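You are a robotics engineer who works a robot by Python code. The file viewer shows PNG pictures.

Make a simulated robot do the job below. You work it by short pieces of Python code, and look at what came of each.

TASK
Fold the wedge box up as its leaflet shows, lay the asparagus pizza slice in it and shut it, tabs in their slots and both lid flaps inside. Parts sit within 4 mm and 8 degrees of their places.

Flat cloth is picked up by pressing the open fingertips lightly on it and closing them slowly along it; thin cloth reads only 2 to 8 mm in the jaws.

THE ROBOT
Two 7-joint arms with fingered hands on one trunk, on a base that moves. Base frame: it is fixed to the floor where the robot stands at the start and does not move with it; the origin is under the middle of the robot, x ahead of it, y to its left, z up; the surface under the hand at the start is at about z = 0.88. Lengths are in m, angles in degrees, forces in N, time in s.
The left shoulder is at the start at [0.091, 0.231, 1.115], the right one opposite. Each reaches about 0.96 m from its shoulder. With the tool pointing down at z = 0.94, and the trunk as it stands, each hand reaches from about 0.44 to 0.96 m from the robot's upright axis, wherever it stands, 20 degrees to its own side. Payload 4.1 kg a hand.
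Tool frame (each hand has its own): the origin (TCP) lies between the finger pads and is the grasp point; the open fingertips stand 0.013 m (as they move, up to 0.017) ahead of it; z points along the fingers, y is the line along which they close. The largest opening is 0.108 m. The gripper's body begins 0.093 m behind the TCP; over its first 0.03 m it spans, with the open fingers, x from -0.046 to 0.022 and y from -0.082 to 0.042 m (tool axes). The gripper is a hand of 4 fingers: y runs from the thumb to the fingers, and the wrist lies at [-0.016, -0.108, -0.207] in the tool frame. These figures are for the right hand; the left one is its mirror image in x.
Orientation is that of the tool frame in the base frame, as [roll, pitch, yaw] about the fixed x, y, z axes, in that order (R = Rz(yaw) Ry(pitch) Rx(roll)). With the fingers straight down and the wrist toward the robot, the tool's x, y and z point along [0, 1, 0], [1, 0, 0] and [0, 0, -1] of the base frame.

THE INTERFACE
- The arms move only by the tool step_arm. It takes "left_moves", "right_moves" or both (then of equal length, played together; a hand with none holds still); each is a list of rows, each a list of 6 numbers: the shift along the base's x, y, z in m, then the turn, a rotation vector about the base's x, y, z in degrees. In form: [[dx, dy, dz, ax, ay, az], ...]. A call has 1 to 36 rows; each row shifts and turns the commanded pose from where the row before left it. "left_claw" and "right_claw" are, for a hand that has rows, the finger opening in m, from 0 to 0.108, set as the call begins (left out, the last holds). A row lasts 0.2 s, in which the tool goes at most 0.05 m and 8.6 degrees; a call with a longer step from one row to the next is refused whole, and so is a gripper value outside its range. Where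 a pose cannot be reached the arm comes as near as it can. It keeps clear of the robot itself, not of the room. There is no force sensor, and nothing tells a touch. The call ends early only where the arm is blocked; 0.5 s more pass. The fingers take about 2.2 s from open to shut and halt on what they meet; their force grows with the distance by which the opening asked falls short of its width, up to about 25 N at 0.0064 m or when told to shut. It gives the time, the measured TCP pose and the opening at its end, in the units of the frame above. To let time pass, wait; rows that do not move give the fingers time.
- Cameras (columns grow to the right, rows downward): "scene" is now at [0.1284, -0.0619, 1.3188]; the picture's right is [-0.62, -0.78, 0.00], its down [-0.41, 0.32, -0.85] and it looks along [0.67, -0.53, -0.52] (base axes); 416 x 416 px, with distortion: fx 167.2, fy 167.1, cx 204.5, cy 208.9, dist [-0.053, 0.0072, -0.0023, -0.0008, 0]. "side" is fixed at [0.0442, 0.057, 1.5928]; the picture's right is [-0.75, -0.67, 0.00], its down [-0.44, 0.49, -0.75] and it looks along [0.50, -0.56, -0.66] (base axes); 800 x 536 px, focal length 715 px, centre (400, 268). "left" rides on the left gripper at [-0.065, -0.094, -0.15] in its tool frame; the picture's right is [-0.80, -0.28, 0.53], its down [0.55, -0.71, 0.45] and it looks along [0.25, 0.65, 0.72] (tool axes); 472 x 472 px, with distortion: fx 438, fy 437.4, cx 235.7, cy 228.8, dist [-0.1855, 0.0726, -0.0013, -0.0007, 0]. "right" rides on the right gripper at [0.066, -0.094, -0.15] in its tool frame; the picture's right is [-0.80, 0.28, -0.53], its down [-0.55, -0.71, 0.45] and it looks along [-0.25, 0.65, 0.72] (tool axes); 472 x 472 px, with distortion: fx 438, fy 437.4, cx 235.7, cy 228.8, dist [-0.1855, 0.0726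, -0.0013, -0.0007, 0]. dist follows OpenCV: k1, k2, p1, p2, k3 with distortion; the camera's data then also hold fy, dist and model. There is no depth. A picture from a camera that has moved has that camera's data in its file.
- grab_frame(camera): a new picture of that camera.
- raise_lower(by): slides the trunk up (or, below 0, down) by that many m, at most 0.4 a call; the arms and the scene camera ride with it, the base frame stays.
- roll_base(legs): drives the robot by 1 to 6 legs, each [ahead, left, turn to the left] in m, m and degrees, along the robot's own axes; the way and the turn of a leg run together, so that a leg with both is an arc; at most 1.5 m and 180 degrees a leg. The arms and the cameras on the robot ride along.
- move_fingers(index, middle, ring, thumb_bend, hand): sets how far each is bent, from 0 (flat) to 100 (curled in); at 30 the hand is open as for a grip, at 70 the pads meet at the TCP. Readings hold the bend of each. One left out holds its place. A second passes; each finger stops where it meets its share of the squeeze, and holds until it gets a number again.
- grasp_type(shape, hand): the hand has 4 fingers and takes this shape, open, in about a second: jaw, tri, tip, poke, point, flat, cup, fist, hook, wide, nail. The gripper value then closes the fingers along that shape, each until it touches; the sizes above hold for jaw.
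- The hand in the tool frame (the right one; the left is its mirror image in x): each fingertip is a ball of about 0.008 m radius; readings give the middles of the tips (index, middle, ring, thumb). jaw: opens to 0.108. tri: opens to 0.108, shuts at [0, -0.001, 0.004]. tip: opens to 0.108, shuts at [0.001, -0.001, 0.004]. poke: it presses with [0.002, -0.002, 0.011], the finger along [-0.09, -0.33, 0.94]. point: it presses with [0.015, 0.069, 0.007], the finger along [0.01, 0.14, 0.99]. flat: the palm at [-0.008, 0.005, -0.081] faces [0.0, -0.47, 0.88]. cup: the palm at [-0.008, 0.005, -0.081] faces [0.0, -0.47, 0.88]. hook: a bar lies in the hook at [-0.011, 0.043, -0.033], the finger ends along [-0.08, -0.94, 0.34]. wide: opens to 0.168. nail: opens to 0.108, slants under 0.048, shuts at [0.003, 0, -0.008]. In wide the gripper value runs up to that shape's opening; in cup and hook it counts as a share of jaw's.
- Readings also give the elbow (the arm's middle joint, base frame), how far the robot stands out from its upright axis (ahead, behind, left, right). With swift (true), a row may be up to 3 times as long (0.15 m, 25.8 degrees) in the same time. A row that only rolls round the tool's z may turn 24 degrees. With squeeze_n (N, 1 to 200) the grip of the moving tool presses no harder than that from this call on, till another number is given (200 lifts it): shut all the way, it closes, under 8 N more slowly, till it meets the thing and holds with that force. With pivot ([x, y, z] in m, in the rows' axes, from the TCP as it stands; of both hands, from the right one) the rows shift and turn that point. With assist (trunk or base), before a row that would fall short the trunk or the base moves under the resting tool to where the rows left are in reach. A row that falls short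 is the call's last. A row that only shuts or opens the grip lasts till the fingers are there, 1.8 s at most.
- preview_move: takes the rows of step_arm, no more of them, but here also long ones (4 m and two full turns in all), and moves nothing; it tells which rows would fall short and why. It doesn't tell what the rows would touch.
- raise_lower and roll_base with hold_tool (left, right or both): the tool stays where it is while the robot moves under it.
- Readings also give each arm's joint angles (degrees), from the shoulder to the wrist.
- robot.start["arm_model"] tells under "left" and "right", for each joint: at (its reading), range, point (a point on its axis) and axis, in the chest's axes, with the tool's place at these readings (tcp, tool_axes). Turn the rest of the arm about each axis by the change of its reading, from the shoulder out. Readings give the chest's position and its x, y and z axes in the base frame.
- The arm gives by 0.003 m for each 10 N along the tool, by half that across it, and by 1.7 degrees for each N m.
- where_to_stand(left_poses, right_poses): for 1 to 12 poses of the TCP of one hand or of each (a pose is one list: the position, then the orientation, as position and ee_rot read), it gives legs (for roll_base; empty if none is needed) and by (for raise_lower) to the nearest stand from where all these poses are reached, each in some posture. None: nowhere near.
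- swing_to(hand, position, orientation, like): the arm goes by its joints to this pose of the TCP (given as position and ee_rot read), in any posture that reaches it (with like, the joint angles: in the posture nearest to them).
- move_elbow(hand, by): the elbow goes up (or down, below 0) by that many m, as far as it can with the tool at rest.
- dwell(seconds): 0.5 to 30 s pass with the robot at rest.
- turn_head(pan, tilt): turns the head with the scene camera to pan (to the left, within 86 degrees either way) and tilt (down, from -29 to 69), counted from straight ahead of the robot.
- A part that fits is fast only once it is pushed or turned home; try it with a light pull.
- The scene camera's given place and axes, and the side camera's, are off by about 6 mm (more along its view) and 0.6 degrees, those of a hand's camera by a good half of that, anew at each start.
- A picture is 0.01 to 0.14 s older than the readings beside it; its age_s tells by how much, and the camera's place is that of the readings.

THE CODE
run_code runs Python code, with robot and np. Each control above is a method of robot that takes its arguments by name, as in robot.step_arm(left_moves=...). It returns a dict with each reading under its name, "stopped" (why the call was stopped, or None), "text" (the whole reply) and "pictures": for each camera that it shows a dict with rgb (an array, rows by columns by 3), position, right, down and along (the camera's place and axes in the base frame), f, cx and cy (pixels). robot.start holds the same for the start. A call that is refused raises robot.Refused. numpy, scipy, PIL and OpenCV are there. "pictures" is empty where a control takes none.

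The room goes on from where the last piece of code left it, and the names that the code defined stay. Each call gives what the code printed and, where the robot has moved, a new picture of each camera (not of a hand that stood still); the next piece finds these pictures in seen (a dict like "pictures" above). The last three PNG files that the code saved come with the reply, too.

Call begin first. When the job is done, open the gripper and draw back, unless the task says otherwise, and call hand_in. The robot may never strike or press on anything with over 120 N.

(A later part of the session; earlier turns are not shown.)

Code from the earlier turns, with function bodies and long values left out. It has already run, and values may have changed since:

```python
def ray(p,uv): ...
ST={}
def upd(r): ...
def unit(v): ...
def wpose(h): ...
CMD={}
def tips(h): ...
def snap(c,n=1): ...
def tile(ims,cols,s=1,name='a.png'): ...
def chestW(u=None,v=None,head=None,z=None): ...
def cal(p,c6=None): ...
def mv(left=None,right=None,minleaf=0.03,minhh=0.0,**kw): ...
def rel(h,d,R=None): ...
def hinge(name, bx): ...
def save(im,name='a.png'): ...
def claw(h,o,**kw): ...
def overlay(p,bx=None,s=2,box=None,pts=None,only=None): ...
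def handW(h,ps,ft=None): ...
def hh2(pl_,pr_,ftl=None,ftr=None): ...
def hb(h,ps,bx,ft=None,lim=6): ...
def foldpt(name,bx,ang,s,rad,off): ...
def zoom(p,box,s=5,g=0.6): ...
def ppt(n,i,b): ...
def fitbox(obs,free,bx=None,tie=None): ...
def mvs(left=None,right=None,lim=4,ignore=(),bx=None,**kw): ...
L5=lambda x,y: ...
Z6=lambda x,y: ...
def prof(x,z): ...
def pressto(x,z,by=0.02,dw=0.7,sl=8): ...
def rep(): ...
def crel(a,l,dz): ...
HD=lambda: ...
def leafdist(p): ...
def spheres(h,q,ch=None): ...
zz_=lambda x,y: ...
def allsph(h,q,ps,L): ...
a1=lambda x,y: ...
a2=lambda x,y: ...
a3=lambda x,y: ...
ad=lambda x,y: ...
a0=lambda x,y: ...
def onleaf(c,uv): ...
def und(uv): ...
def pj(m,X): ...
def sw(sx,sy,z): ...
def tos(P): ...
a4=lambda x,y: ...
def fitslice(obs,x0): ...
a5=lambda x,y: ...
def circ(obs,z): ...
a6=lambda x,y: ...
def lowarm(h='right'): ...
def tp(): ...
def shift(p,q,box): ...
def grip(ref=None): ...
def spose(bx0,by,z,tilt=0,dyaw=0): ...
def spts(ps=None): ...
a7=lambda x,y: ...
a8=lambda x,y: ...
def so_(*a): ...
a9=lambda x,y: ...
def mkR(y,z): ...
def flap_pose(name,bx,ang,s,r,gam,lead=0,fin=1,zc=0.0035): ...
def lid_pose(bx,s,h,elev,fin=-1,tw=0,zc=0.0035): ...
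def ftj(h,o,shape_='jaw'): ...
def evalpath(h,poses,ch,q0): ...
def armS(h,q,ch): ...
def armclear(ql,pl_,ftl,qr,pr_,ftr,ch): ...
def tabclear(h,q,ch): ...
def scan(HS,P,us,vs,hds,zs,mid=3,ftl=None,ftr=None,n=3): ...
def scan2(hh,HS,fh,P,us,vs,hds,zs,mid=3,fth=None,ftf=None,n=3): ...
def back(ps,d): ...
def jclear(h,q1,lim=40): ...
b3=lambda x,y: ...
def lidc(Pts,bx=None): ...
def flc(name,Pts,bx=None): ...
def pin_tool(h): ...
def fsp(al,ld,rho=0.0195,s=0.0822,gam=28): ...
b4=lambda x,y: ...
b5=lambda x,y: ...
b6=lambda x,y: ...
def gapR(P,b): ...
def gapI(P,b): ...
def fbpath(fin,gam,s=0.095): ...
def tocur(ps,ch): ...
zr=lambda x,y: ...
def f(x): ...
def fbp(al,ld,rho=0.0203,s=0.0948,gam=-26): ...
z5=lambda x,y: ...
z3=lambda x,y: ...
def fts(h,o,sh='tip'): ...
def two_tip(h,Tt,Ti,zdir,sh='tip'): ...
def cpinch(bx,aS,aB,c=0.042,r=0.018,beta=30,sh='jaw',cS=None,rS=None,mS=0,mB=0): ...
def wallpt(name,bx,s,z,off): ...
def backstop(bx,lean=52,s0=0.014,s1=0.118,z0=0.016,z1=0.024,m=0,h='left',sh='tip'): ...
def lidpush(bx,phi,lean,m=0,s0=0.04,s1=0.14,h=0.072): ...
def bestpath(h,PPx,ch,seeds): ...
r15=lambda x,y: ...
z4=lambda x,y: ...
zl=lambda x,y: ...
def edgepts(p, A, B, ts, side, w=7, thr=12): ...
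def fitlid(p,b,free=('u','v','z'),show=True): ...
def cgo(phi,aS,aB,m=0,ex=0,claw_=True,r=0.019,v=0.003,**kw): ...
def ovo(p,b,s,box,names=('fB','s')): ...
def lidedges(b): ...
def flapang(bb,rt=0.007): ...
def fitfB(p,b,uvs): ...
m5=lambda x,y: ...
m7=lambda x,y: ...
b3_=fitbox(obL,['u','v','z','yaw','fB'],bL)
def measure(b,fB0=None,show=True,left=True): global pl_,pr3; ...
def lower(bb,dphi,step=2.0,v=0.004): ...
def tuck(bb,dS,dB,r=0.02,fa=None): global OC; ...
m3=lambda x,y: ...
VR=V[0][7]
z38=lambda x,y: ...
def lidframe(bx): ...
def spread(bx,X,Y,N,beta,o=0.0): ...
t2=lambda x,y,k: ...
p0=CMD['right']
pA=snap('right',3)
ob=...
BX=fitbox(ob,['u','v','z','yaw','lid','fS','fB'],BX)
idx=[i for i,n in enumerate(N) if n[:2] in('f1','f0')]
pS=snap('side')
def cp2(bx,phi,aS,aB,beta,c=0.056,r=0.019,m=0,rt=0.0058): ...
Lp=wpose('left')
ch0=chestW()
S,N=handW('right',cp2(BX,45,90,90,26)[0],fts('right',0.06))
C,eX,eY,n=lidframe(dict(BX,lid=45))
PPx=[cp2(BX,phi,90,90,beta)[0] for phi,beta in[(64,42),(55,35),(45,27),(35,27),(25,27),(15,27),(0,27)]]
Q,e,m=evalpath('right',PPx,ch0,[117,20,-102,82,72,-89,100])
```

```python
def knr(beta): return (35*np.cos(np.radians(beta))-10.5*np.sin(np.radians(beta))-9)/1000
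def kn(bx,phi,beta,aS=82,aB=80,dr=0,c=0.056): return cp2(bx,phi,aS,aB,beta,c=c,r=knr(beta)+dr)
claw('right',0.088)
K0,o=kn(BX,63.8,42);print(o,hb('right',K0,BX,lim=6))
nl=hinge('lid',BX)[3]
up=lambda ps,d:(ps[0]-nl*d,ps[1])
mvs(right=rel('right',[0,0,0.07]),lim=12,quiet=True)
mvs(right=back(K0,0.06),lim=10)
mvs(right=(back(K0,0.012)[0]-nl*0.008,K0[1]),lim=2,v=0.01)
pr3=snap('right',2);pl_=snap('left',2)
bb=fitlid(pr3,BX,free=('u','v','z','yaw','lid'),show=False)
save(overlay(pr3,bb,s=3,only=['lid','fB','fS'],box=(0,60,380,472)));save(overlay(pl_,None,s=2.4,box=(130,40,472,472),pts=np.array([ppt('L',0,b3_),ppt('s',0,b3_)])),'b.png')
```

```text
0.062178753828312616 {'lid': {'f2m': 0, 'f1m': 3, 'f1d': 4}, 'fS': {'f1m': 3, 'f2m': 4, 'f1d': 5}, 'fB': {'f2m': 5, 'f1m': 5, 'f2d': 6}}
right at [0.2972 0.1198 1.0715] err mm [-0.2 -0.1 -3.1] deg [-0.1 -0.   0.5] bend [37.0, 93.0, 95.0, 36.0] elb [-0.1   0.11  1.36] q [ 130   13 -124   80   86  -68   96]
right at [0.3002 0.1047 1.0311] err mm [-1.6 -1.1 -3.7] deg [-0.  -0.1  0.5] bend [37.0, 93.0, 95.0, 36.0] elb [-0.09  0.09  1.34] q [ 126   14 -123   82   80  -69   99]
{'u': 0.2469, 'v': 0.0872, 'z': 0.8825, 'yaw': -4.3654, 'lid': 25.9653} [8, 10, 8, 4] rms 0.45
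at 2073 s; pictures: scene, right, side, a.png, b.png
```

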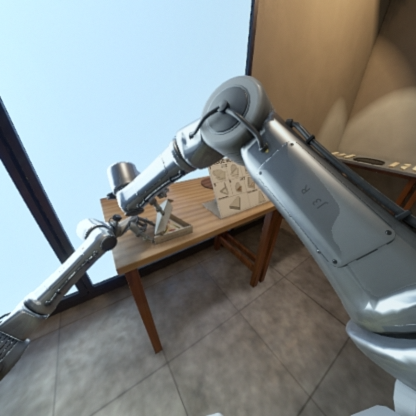

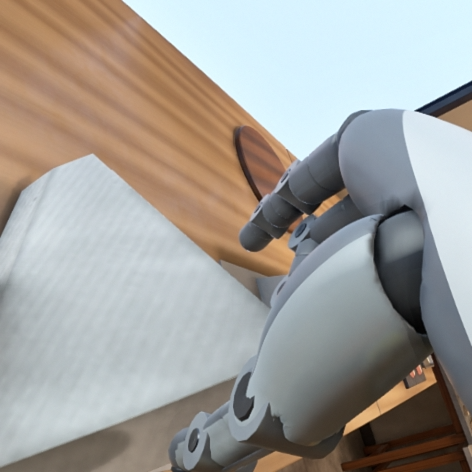

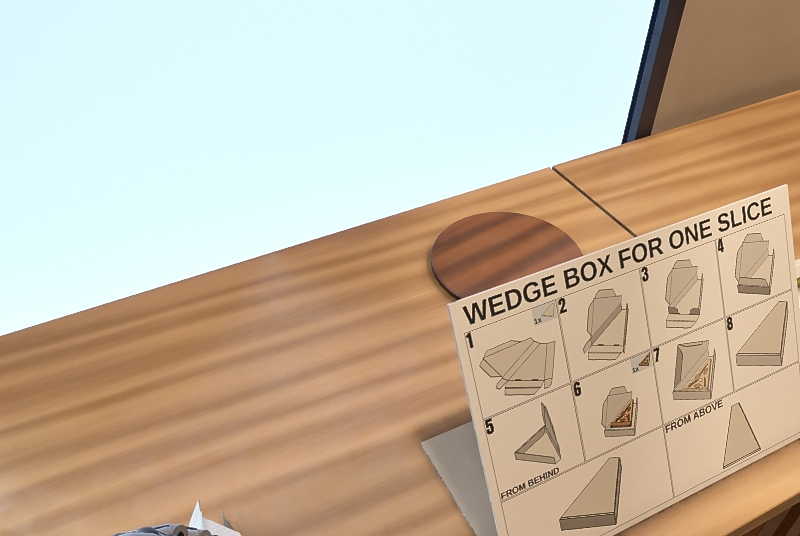

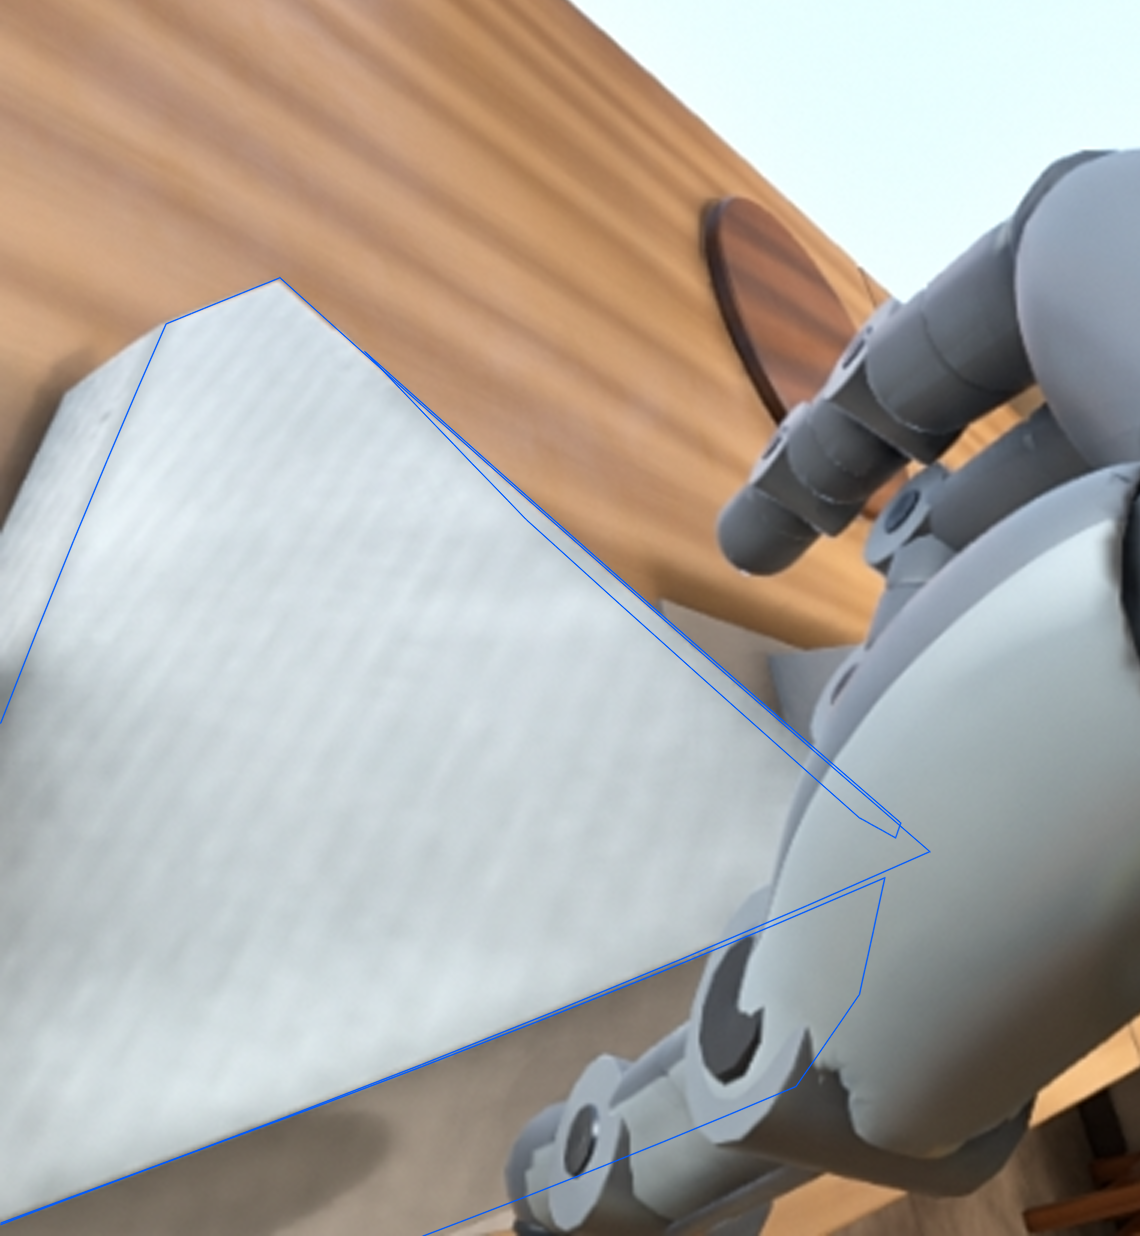

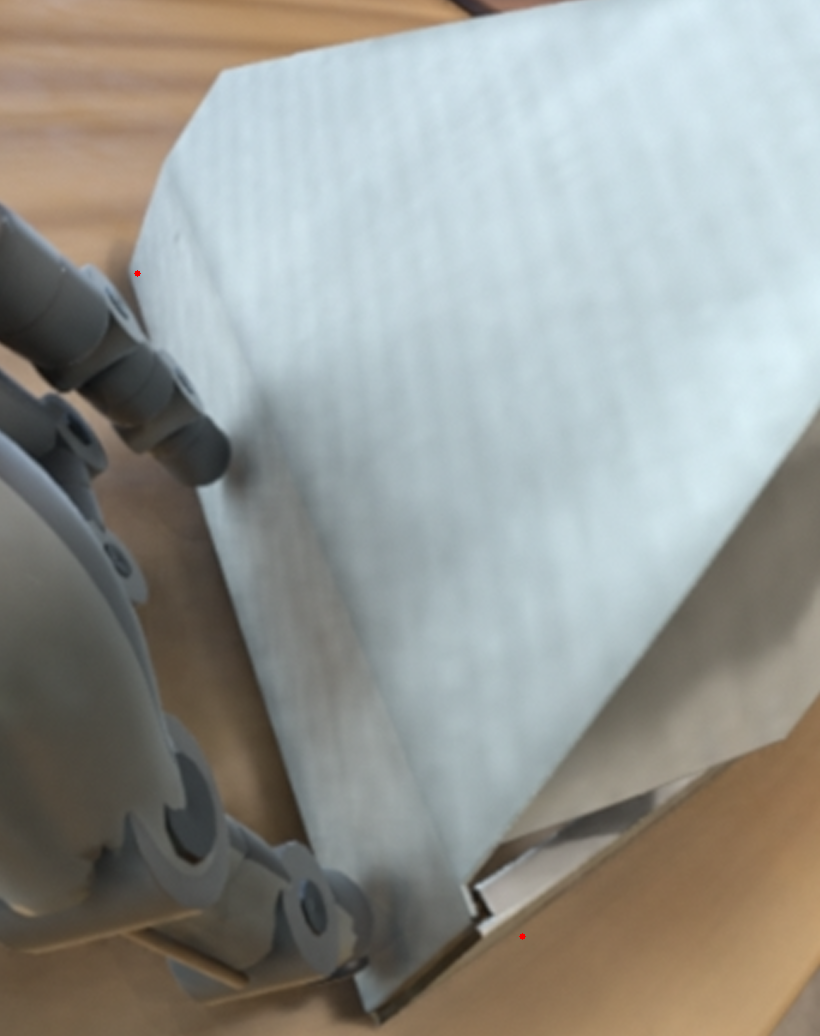

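```python
pc=cal(pr3);tp,tR=pr3['tool']
for nm,uv in(('PIP',(901/3,510/3+60)),('DIP',(843/3,685/3+60))):
    o_=tR.inv().apply(pc['position']-tp);d_=tR.inv().apply(ray(pc,np.array([uv]))[0])
    print(nm,[np.round((o_+d_*(x-o_[0])/d_[0])*1000,1).tolist() for x in(-0.003,0.0)])
nL=hinge('L',BX)[3];aL=-hinge('L',BX)[1] if hinge('L',BX)[1][0]<0 else hinge('L',BX)[1]
mv(left=rel('left',-nL*0.004),v=0.003,quiet=True);mv(left=rel('left',aL*0.007),v=0.003,quiet=True);mv(left=rel('left',nL*0.005),v=0.002)
pr3=snap('right',2)
bb=fitlid(pr3,bb,free=('u','v','z','yaw','lid'),show=False)
```

```text
PIP [[-3.0, 35.4, -35.1], [0.0, 29.8, -40.4]]
DIP [[-3.0, 6.5, -32.9], [0.0, 2.2, -38.4]]
left at [0.3219 0.1581 0.9017] err mm [ 0.6 -0.7 -2.5] deg [-0.   0.2  0.2] bend [38.0, 93.0, 95.0, 40.0] elb [0.07 0.61 0.91] q [ 40  36 -28  98  55 -50  63]
{'u': 0.2466, 'v': 0.088, 'z': 0.8826, 'yaw': -4.5301, 'lid': 25.8743} [8, 10, 8, 4] rms 0.46
at 2075 s; pictures: scene, left, side
```

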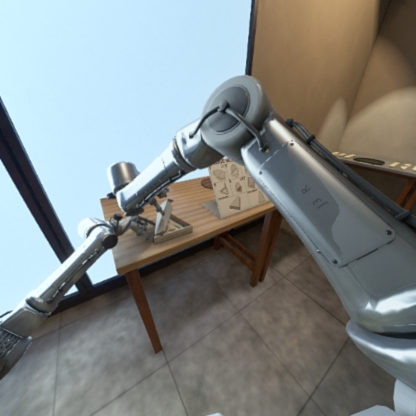

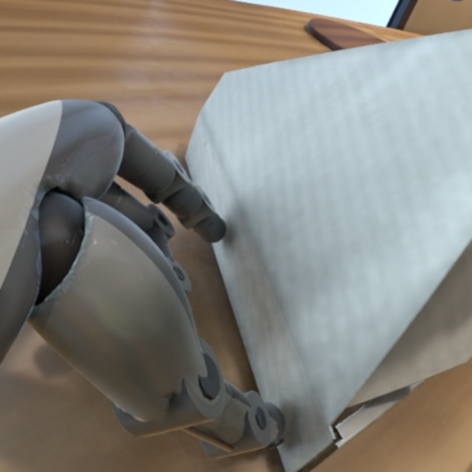

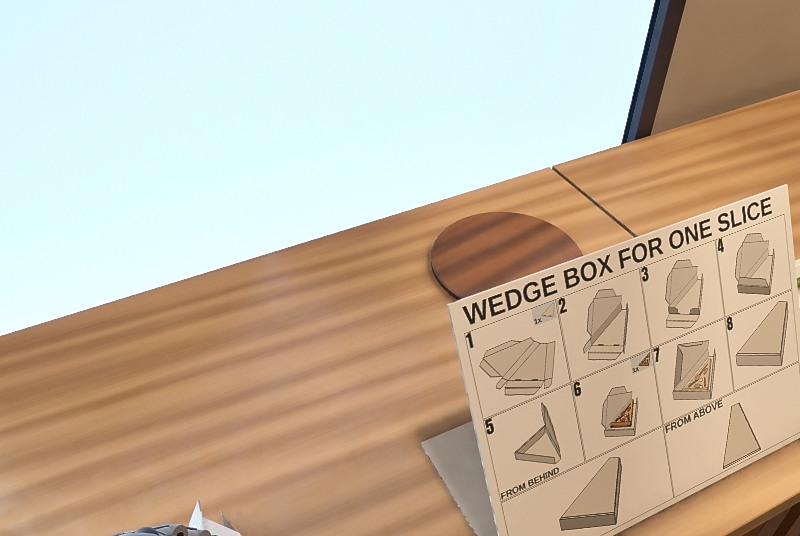

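```python
BN=dict(bb);OFFR=CMD['right'][0]-wpose('right')[0];print(OFFR)
def kgo(phi,beta,dr=0.003,v=0.005,**kw):
    ps,o=kn(BN,phi,beta,dr=dr,**kw);mv(right=(ps[0]+OFFR,ps[1]),v=v,w=1.5,quiet=True);return o
for phi,beta in[(64,42),(58,38),(52,34),(46,30)]: kgo(phi,beta)
upd(robot.dwell(seconds=1))
bb=measure(dict(BN,lid=44),fB0=68)
print(np.round(lidc(tips('right')[[0,3]],bb),1))
```

```text
[0.0016 0.0009 0.0035]
{'u': 0.2465, 'v': 0.0886, 'z': 0.8826, 'yaw': -4.6513, 'lid': 42.6807} [6, 9, 8, 4] rms 0.67
tips [('fS', 56.7, 28.1, 60.0), ('fB', 96.9, 27.8, 59.2)] open 0.0914 [37.0, 93.0, 95.0, 36.0] phi 47.3
[[119.3 132.2  21.6]
 [ 19.6 106.   21. ]]
at 2081 s; pictures: scene, right, side, a.png, b.png
```

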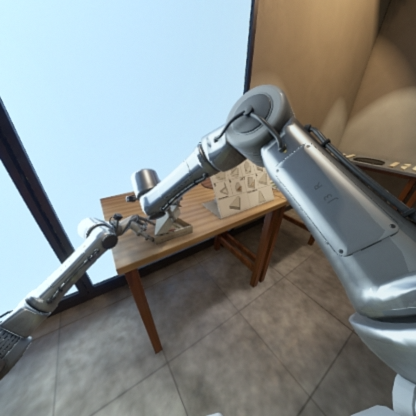

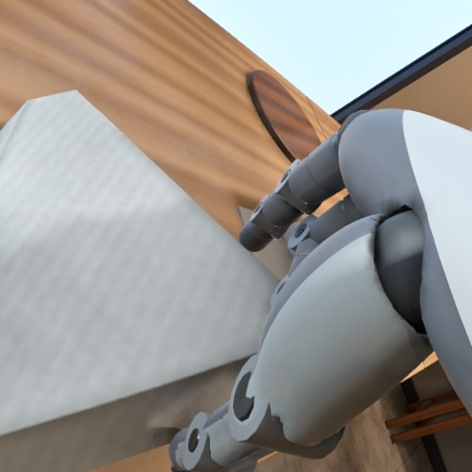

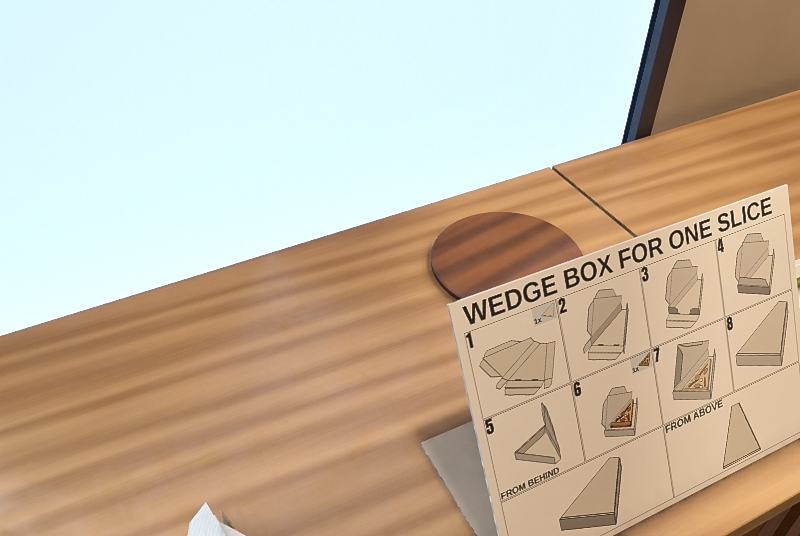

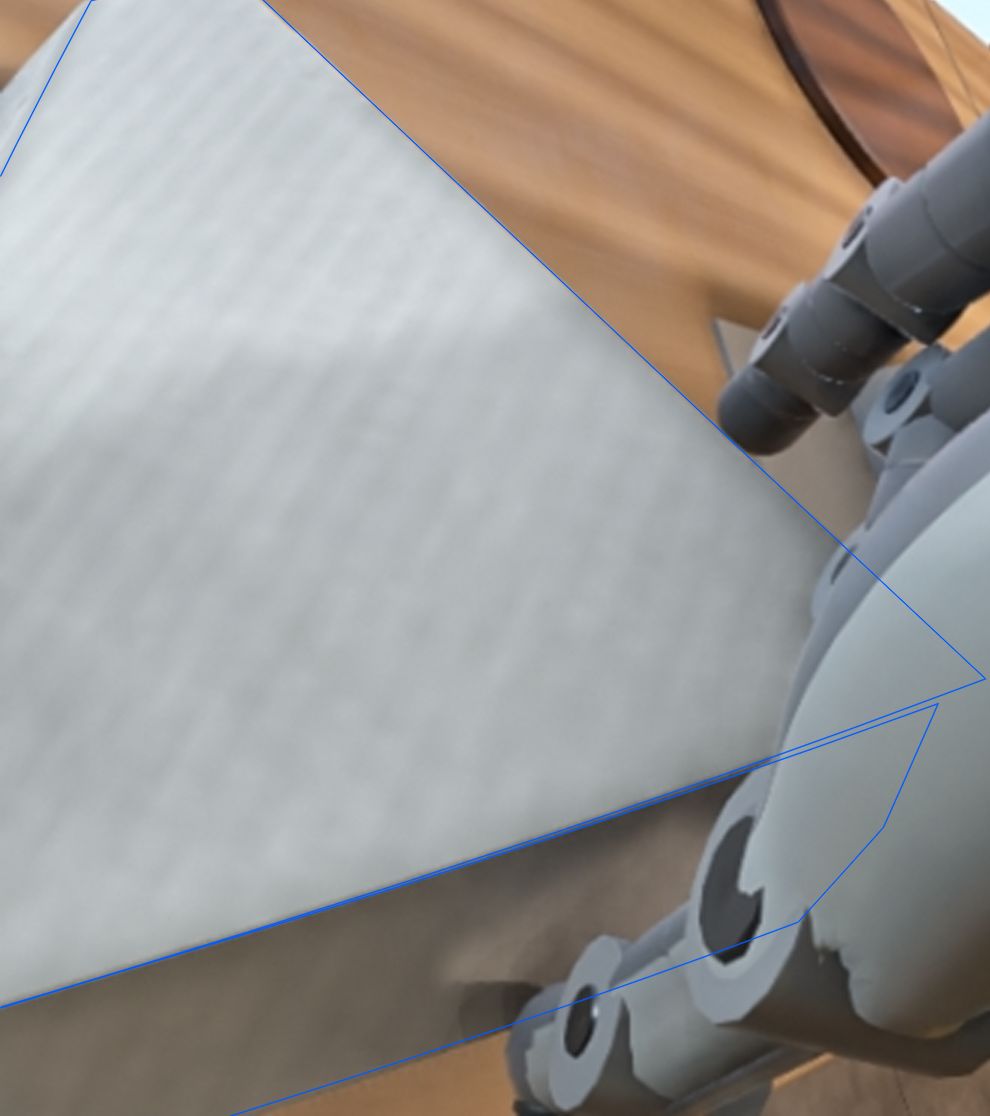

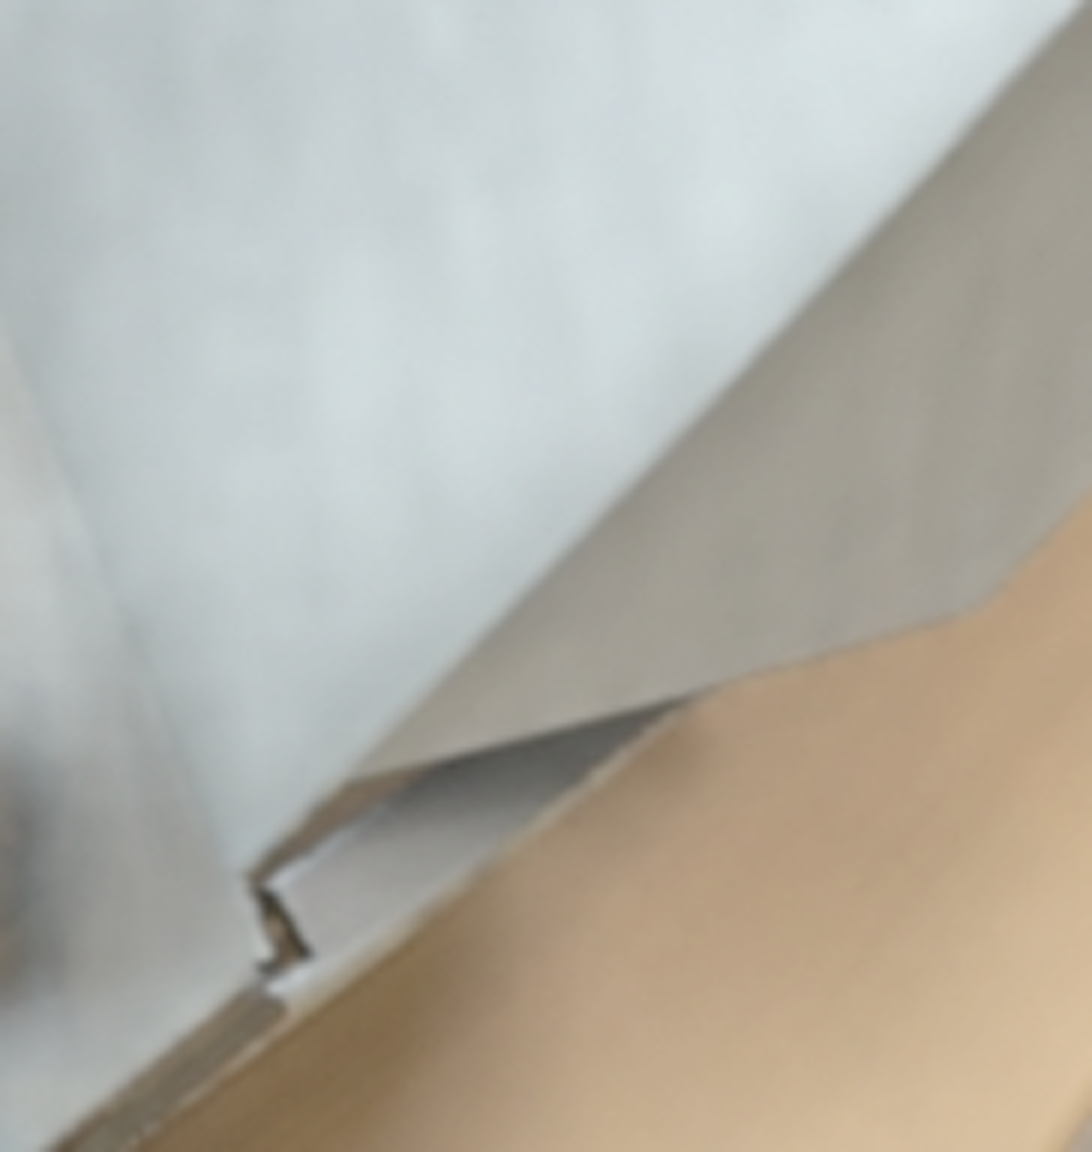

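```python
for a in[(76,68),(82,80),(88,90),(92,96),(97,96)]:
    ps,o=kn(BN,42,30,*a,dr=0.005);print(a,round(o,4),np.round(ps[1].inv().apply(ps[0]-kn(BN,42,30,82,80,dr=0.005)[0][0])*1000,1))
kgo(42,30,dr=0.005,aS=90,aB=94)
for o in(0.076,0.070,0.066):
    claw('right',o);upd(robot.dwell(seconds=2))
    bb=measure(dict(bb,lid=48),show=(o==0.066))
```

```text
(76, 68) 0.0699 [-0.5 -0.7 -2.3]
(82, 80) 0.065 [0. 0. 0.]
(88, 90) 0.0604 [0.7 0.5 1.8]
(92, 96) 0.0573 [1.3 0.7 2.7]
(97, 96) 0.0558 [ 1.6 -0.   3.1]
{'u': 0.2475, 'v': 0.0899, 'z': 0.8814, 'yaw': -5.0178, 'lid': 47.8398} [6, 9, 8, 4] rms 0.22
tips [('fS', 54.3, 25.5, 63.4), ('fB', 99.8, 24.2, 72.4)] open 0.076 [41.0, 93.0, 95.0, 42.0] phi 42.2
{'u': 0.2485, 'v': 0.0902, 'z': 0.8815, 'yaw': -5.1224, 'lid': 47.6871} [6, 9, 8, 4] rms 0.16
tips [('fS', 50.7, 24.6, 71.0), ('fB', 102.0, 24.5, 74.3)] open 0.0727 [44.0, 93.0, 95.0, 42.0] phi 42.3
{'u': 0.2491, 'v': 0.0909, 'z': 0.8816, 'yaw': -4.8324, 'lid': 47.3156} [7, 9, 8, 4] rms 0.18
tips [('fS', 42.4, 22.6, 96.5), ('fB', 108.6, 22.2, 100.0)] open 0.0452 [53.0, 94.0, 96.0, 53.0] phi 42.7
at 2093 s; pictures: scene, right, side, a.png, b.png
```

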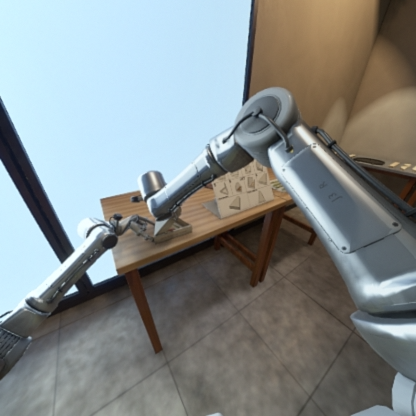

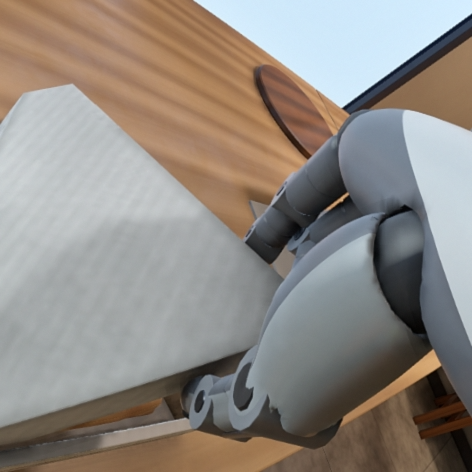

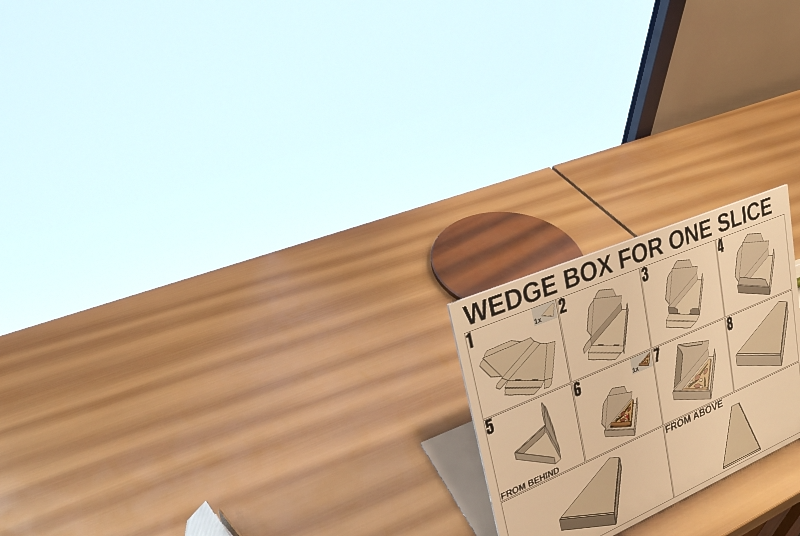

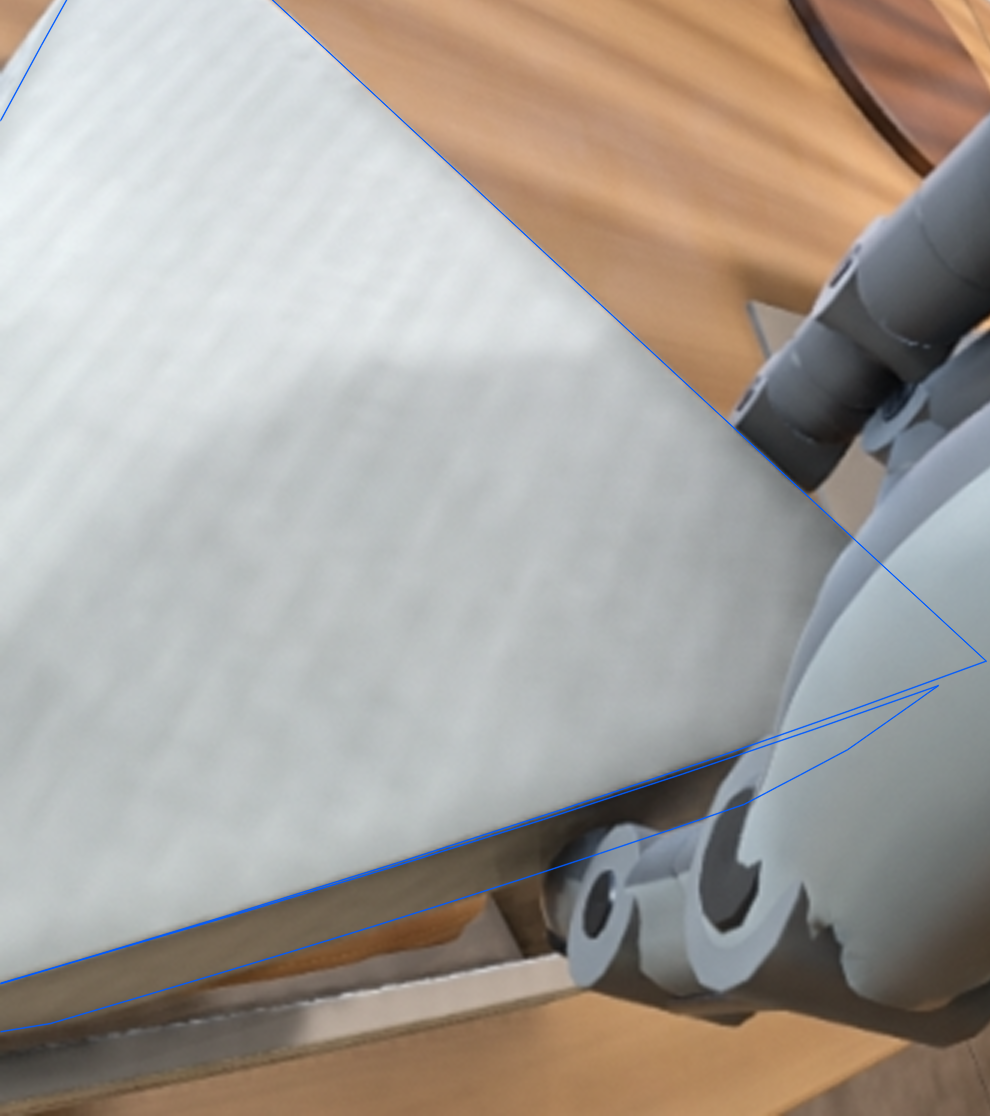

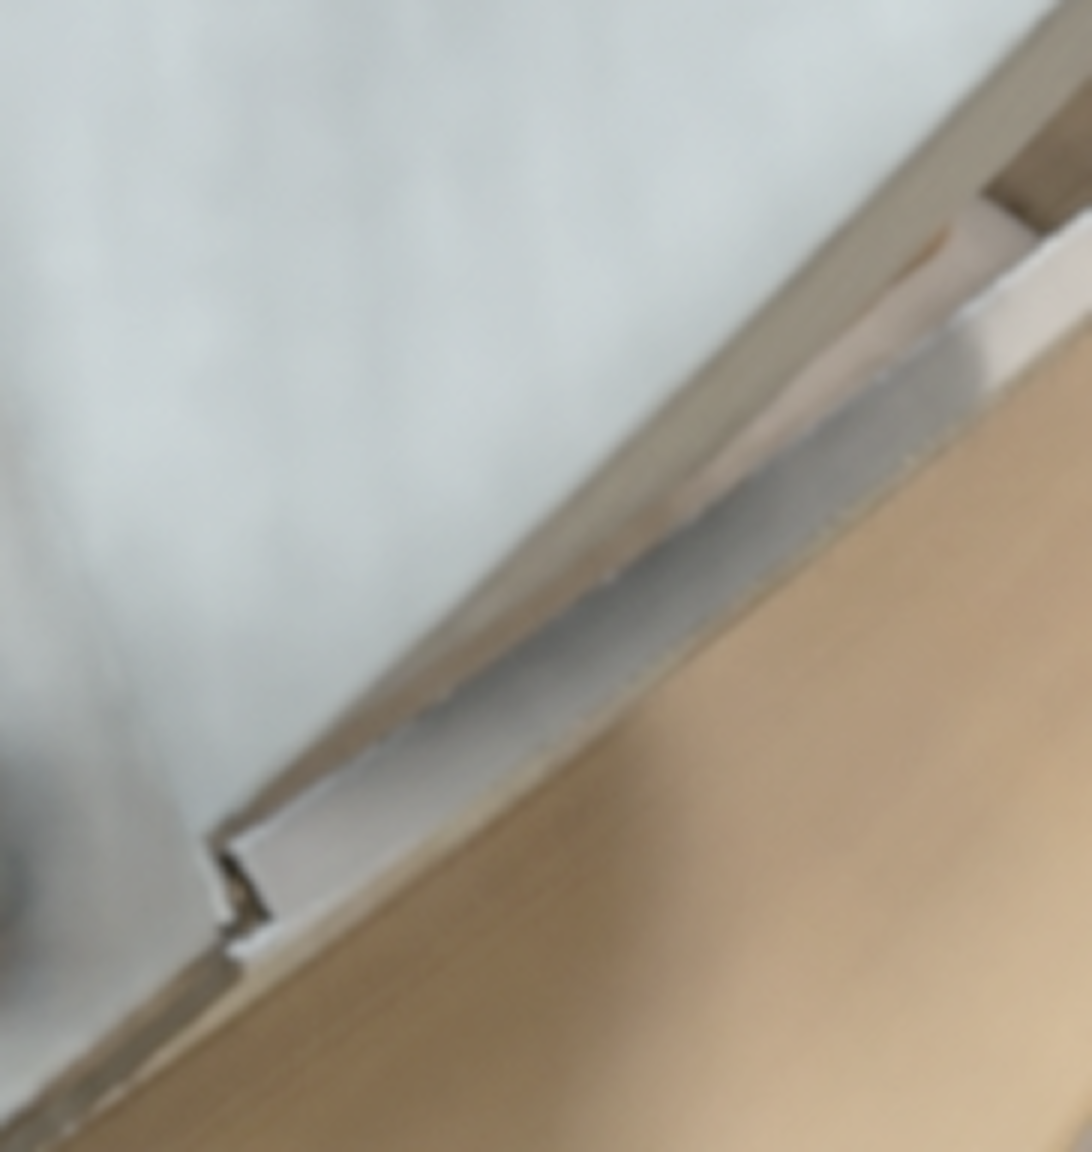

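```python
bb=lower(bb,12)
bb=measure(bb)
```

```text
{'u': 0.248, 'v': 0.0902, 'z': 0.8833, 'yaw': -4.8868, 'lid': 59.2255} [6, 9, 8, 4] rms 0.2
tips [('fS', 44.5, 24.2, 92.5), ('fB', 107.3, 23.6, 99.6)] open 0.0458 [52.0, 94.0, 96.0, 53.0] phi 30.8
at 2097 s; pictures: scene, right, left, side, a.png, b.png
```

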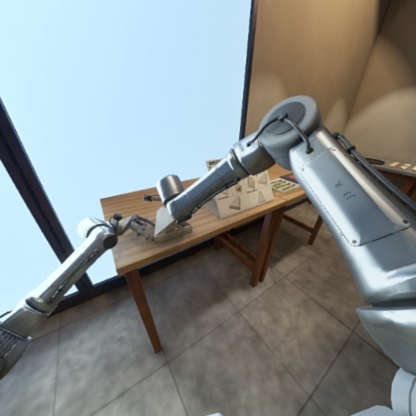

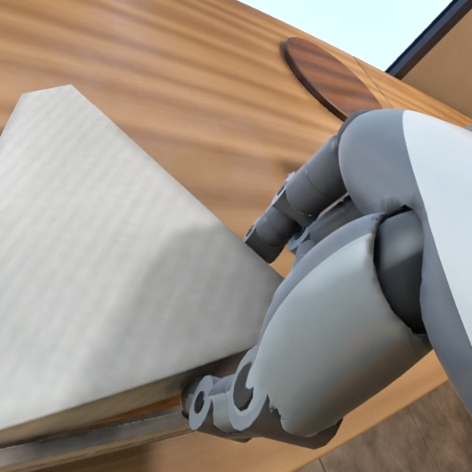

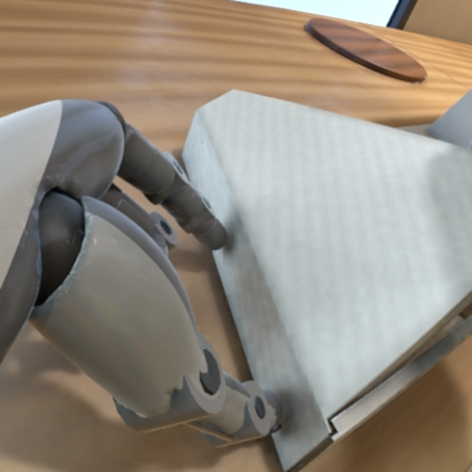

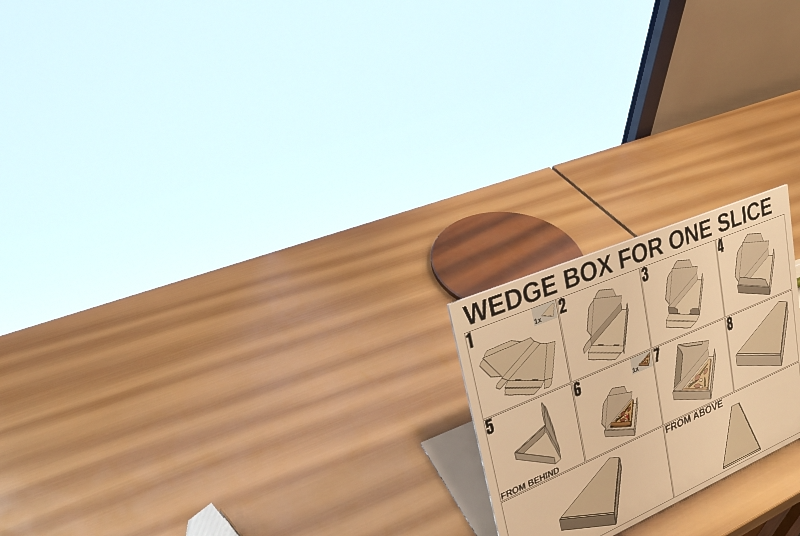

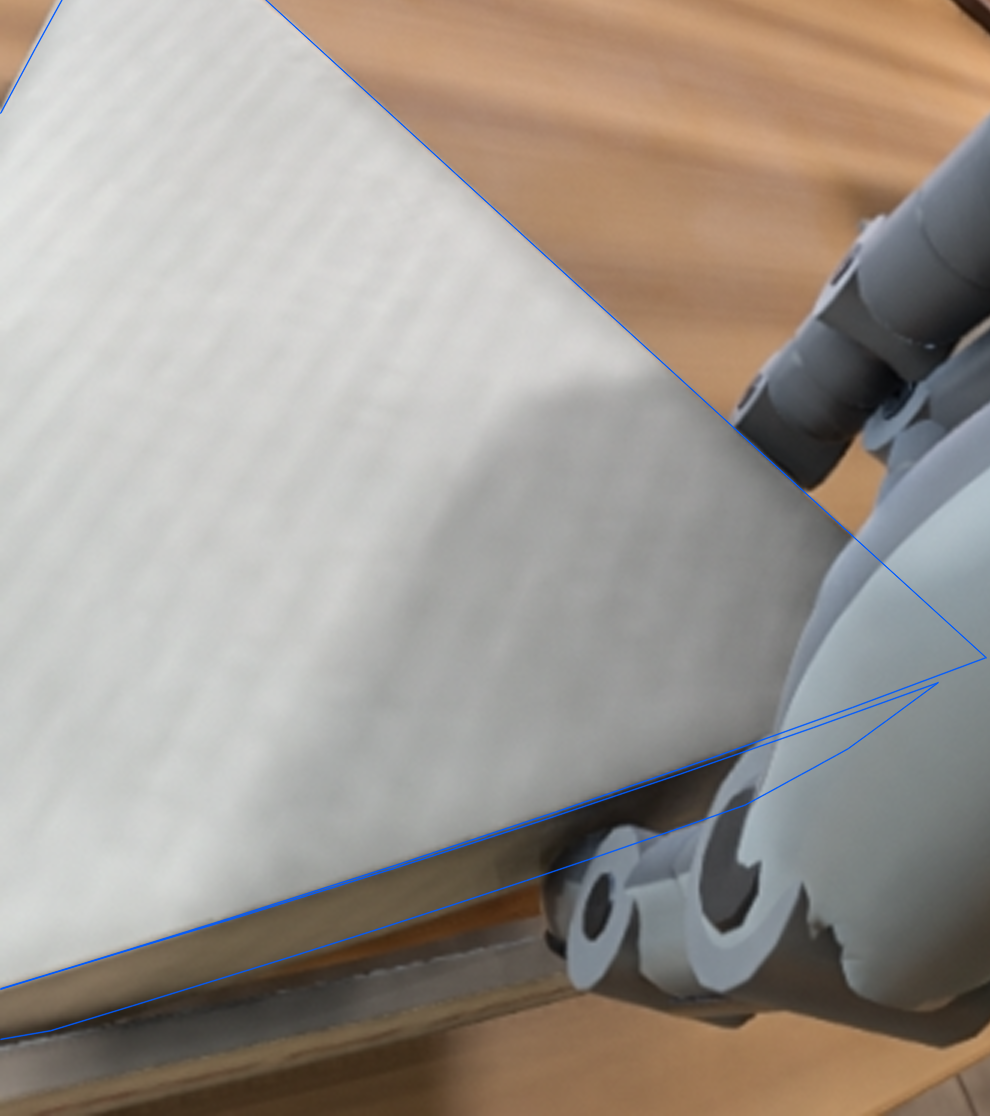

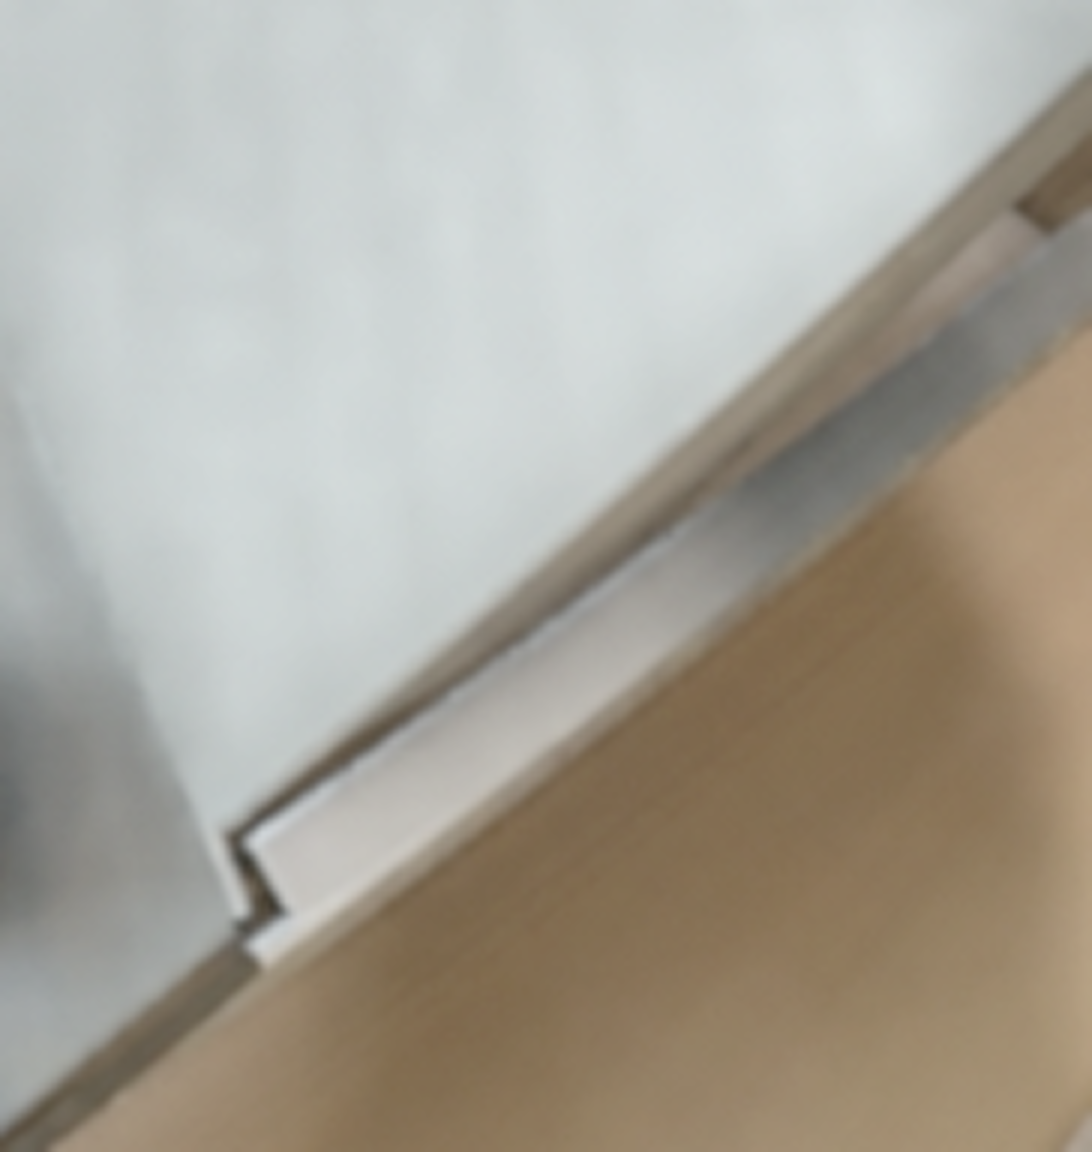

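```python
p_prev=pr3
nS=hinge('fS',dict(bb,fS=95))[3];nB=hinge('fB',dict(bb,fB=95))[3];nl=hinge('lid',bb)[3]
d=np.linalg.solve(np.array([nS,nB,nl]),[0.0013,-0.0005,0]);print(d)
mv(right=rel('right',d),v=0.001,quiet=True)
bb=lower(bb,6.5)
bb=measure(bb,show=False)
print(ST['left_opening'],ST['left_bend'])
tile([zoom(p_prev,(160,170,320,440),4,1),zoom(pr3,(160,170,320,440),4,1)],2)
```

```text
[-0.0005  0.0011 -0.0005]
{'u': 0.2494, 'v': 0.0904, 'z': 0.883, 'yaw': -4.9785, 'lid': 65.5068} [6, 9, 8, 4] rms 0.22
tips [('fS', 43.4, 24.5, 96.2), ('fB', 107.2, 24.4, 97.0)] open 0.0458 [52.0, 94.0, 96.0, 53.0] phi 24.5
0.0831 [40.0, 94.0, 96.0, 39.0]
at 2100 s; pictures: scene, right, left, side, a.png
```

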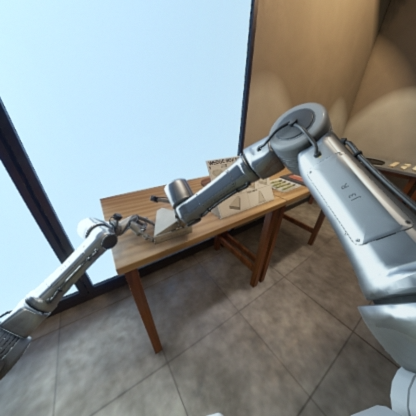

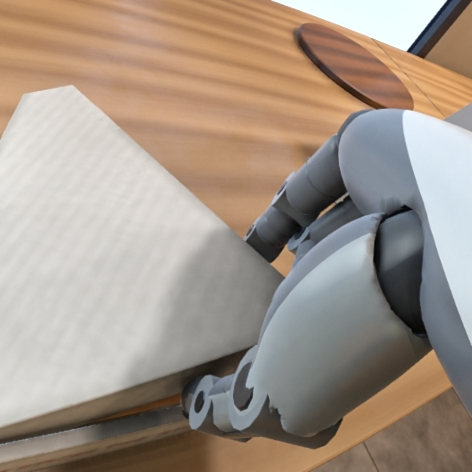

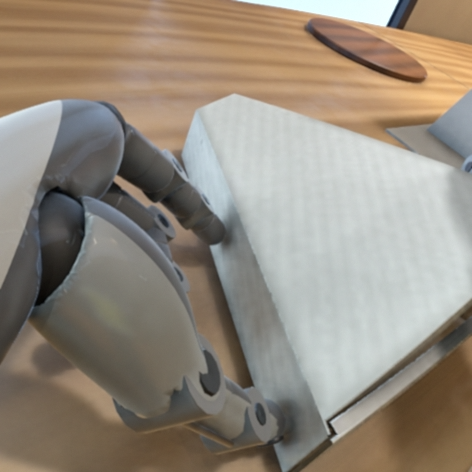

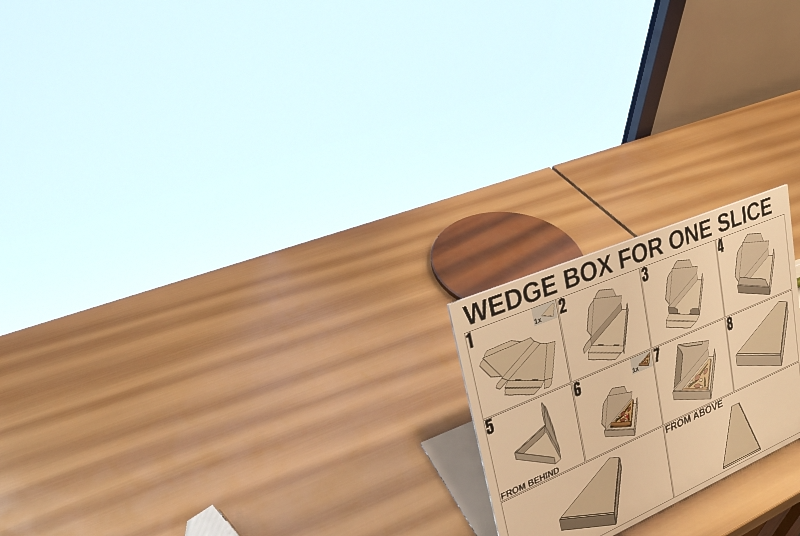

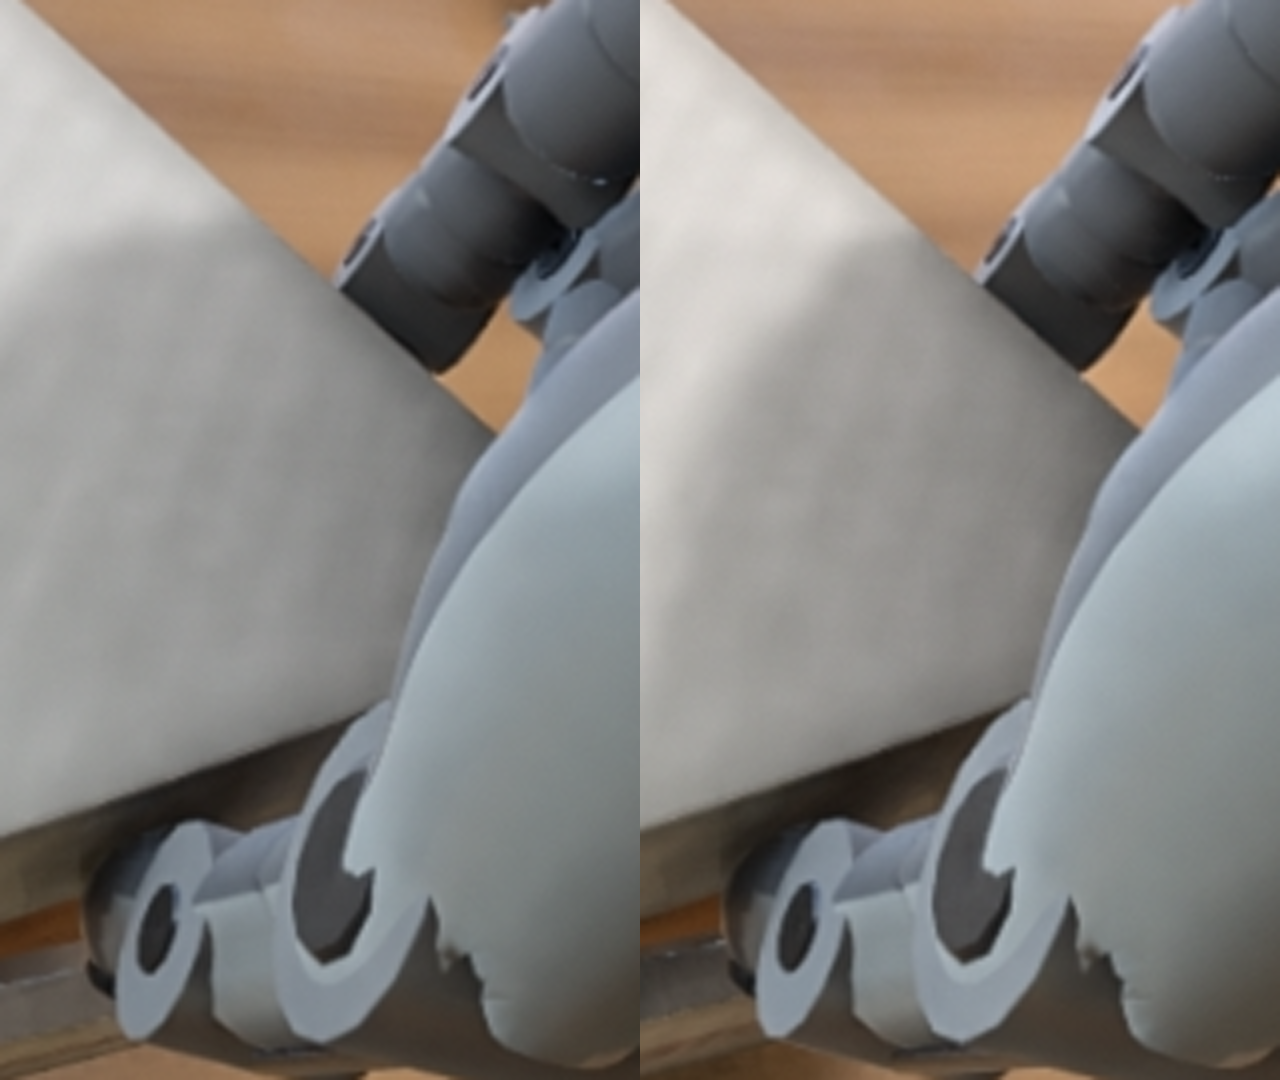

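```python
p_prev=pr3;pl_prev=snap('left',2)
bb=lower(bb,3.3,v=0.002);bb=measure(bb,show=False)
bb=lower(bb,3.0,v=0.002);bb=measure(bb,show=False)
pl_=snap('left',2)
tile([zoom(p_prev,(0,60,330,472),2,1),zoom(pr3,(0,60,330,472),2,1)],2)
tile([zoom(pl_prev,(150,60,472,472),2,0.8),zoom(pl_,(150,60,472,472),2,0.8)],2,name='b.png')
pS=snap('side',2);save(zoom(pS,(150,476,290,536),9,0.8),'c.png')
```

```text
{'u': 0.2496, 'v': 0.0904, 'z': 0.8836, 'yaw': -5.0319, 'lid': 69.098} [6, 9, 8, 4] rms 0.19
tips [('fS', 42.8, 25.4, 95.5), ('fB', 107.7, 25.4, 95.6)] open 0.0458 [52.0, 94.0, 96.0, 53.0] phi 20.9
{'u': 0.2482, 'v': 0.0898, 'z': 0.8833, 'yaw': -4.8653, 'lid': 72.0819} [6, 9, 8, 4] rms 0.22
tips [('fS', 42.6, 23.4, 96.6), ('fB', 107.4, 23.2, 95.7)] open 0.0458 [52.0, 94.0, 96.0, 53.0] phi 17.9
at 2105 s; pictures: scene, right, side, a.png, b.png, c.png
```

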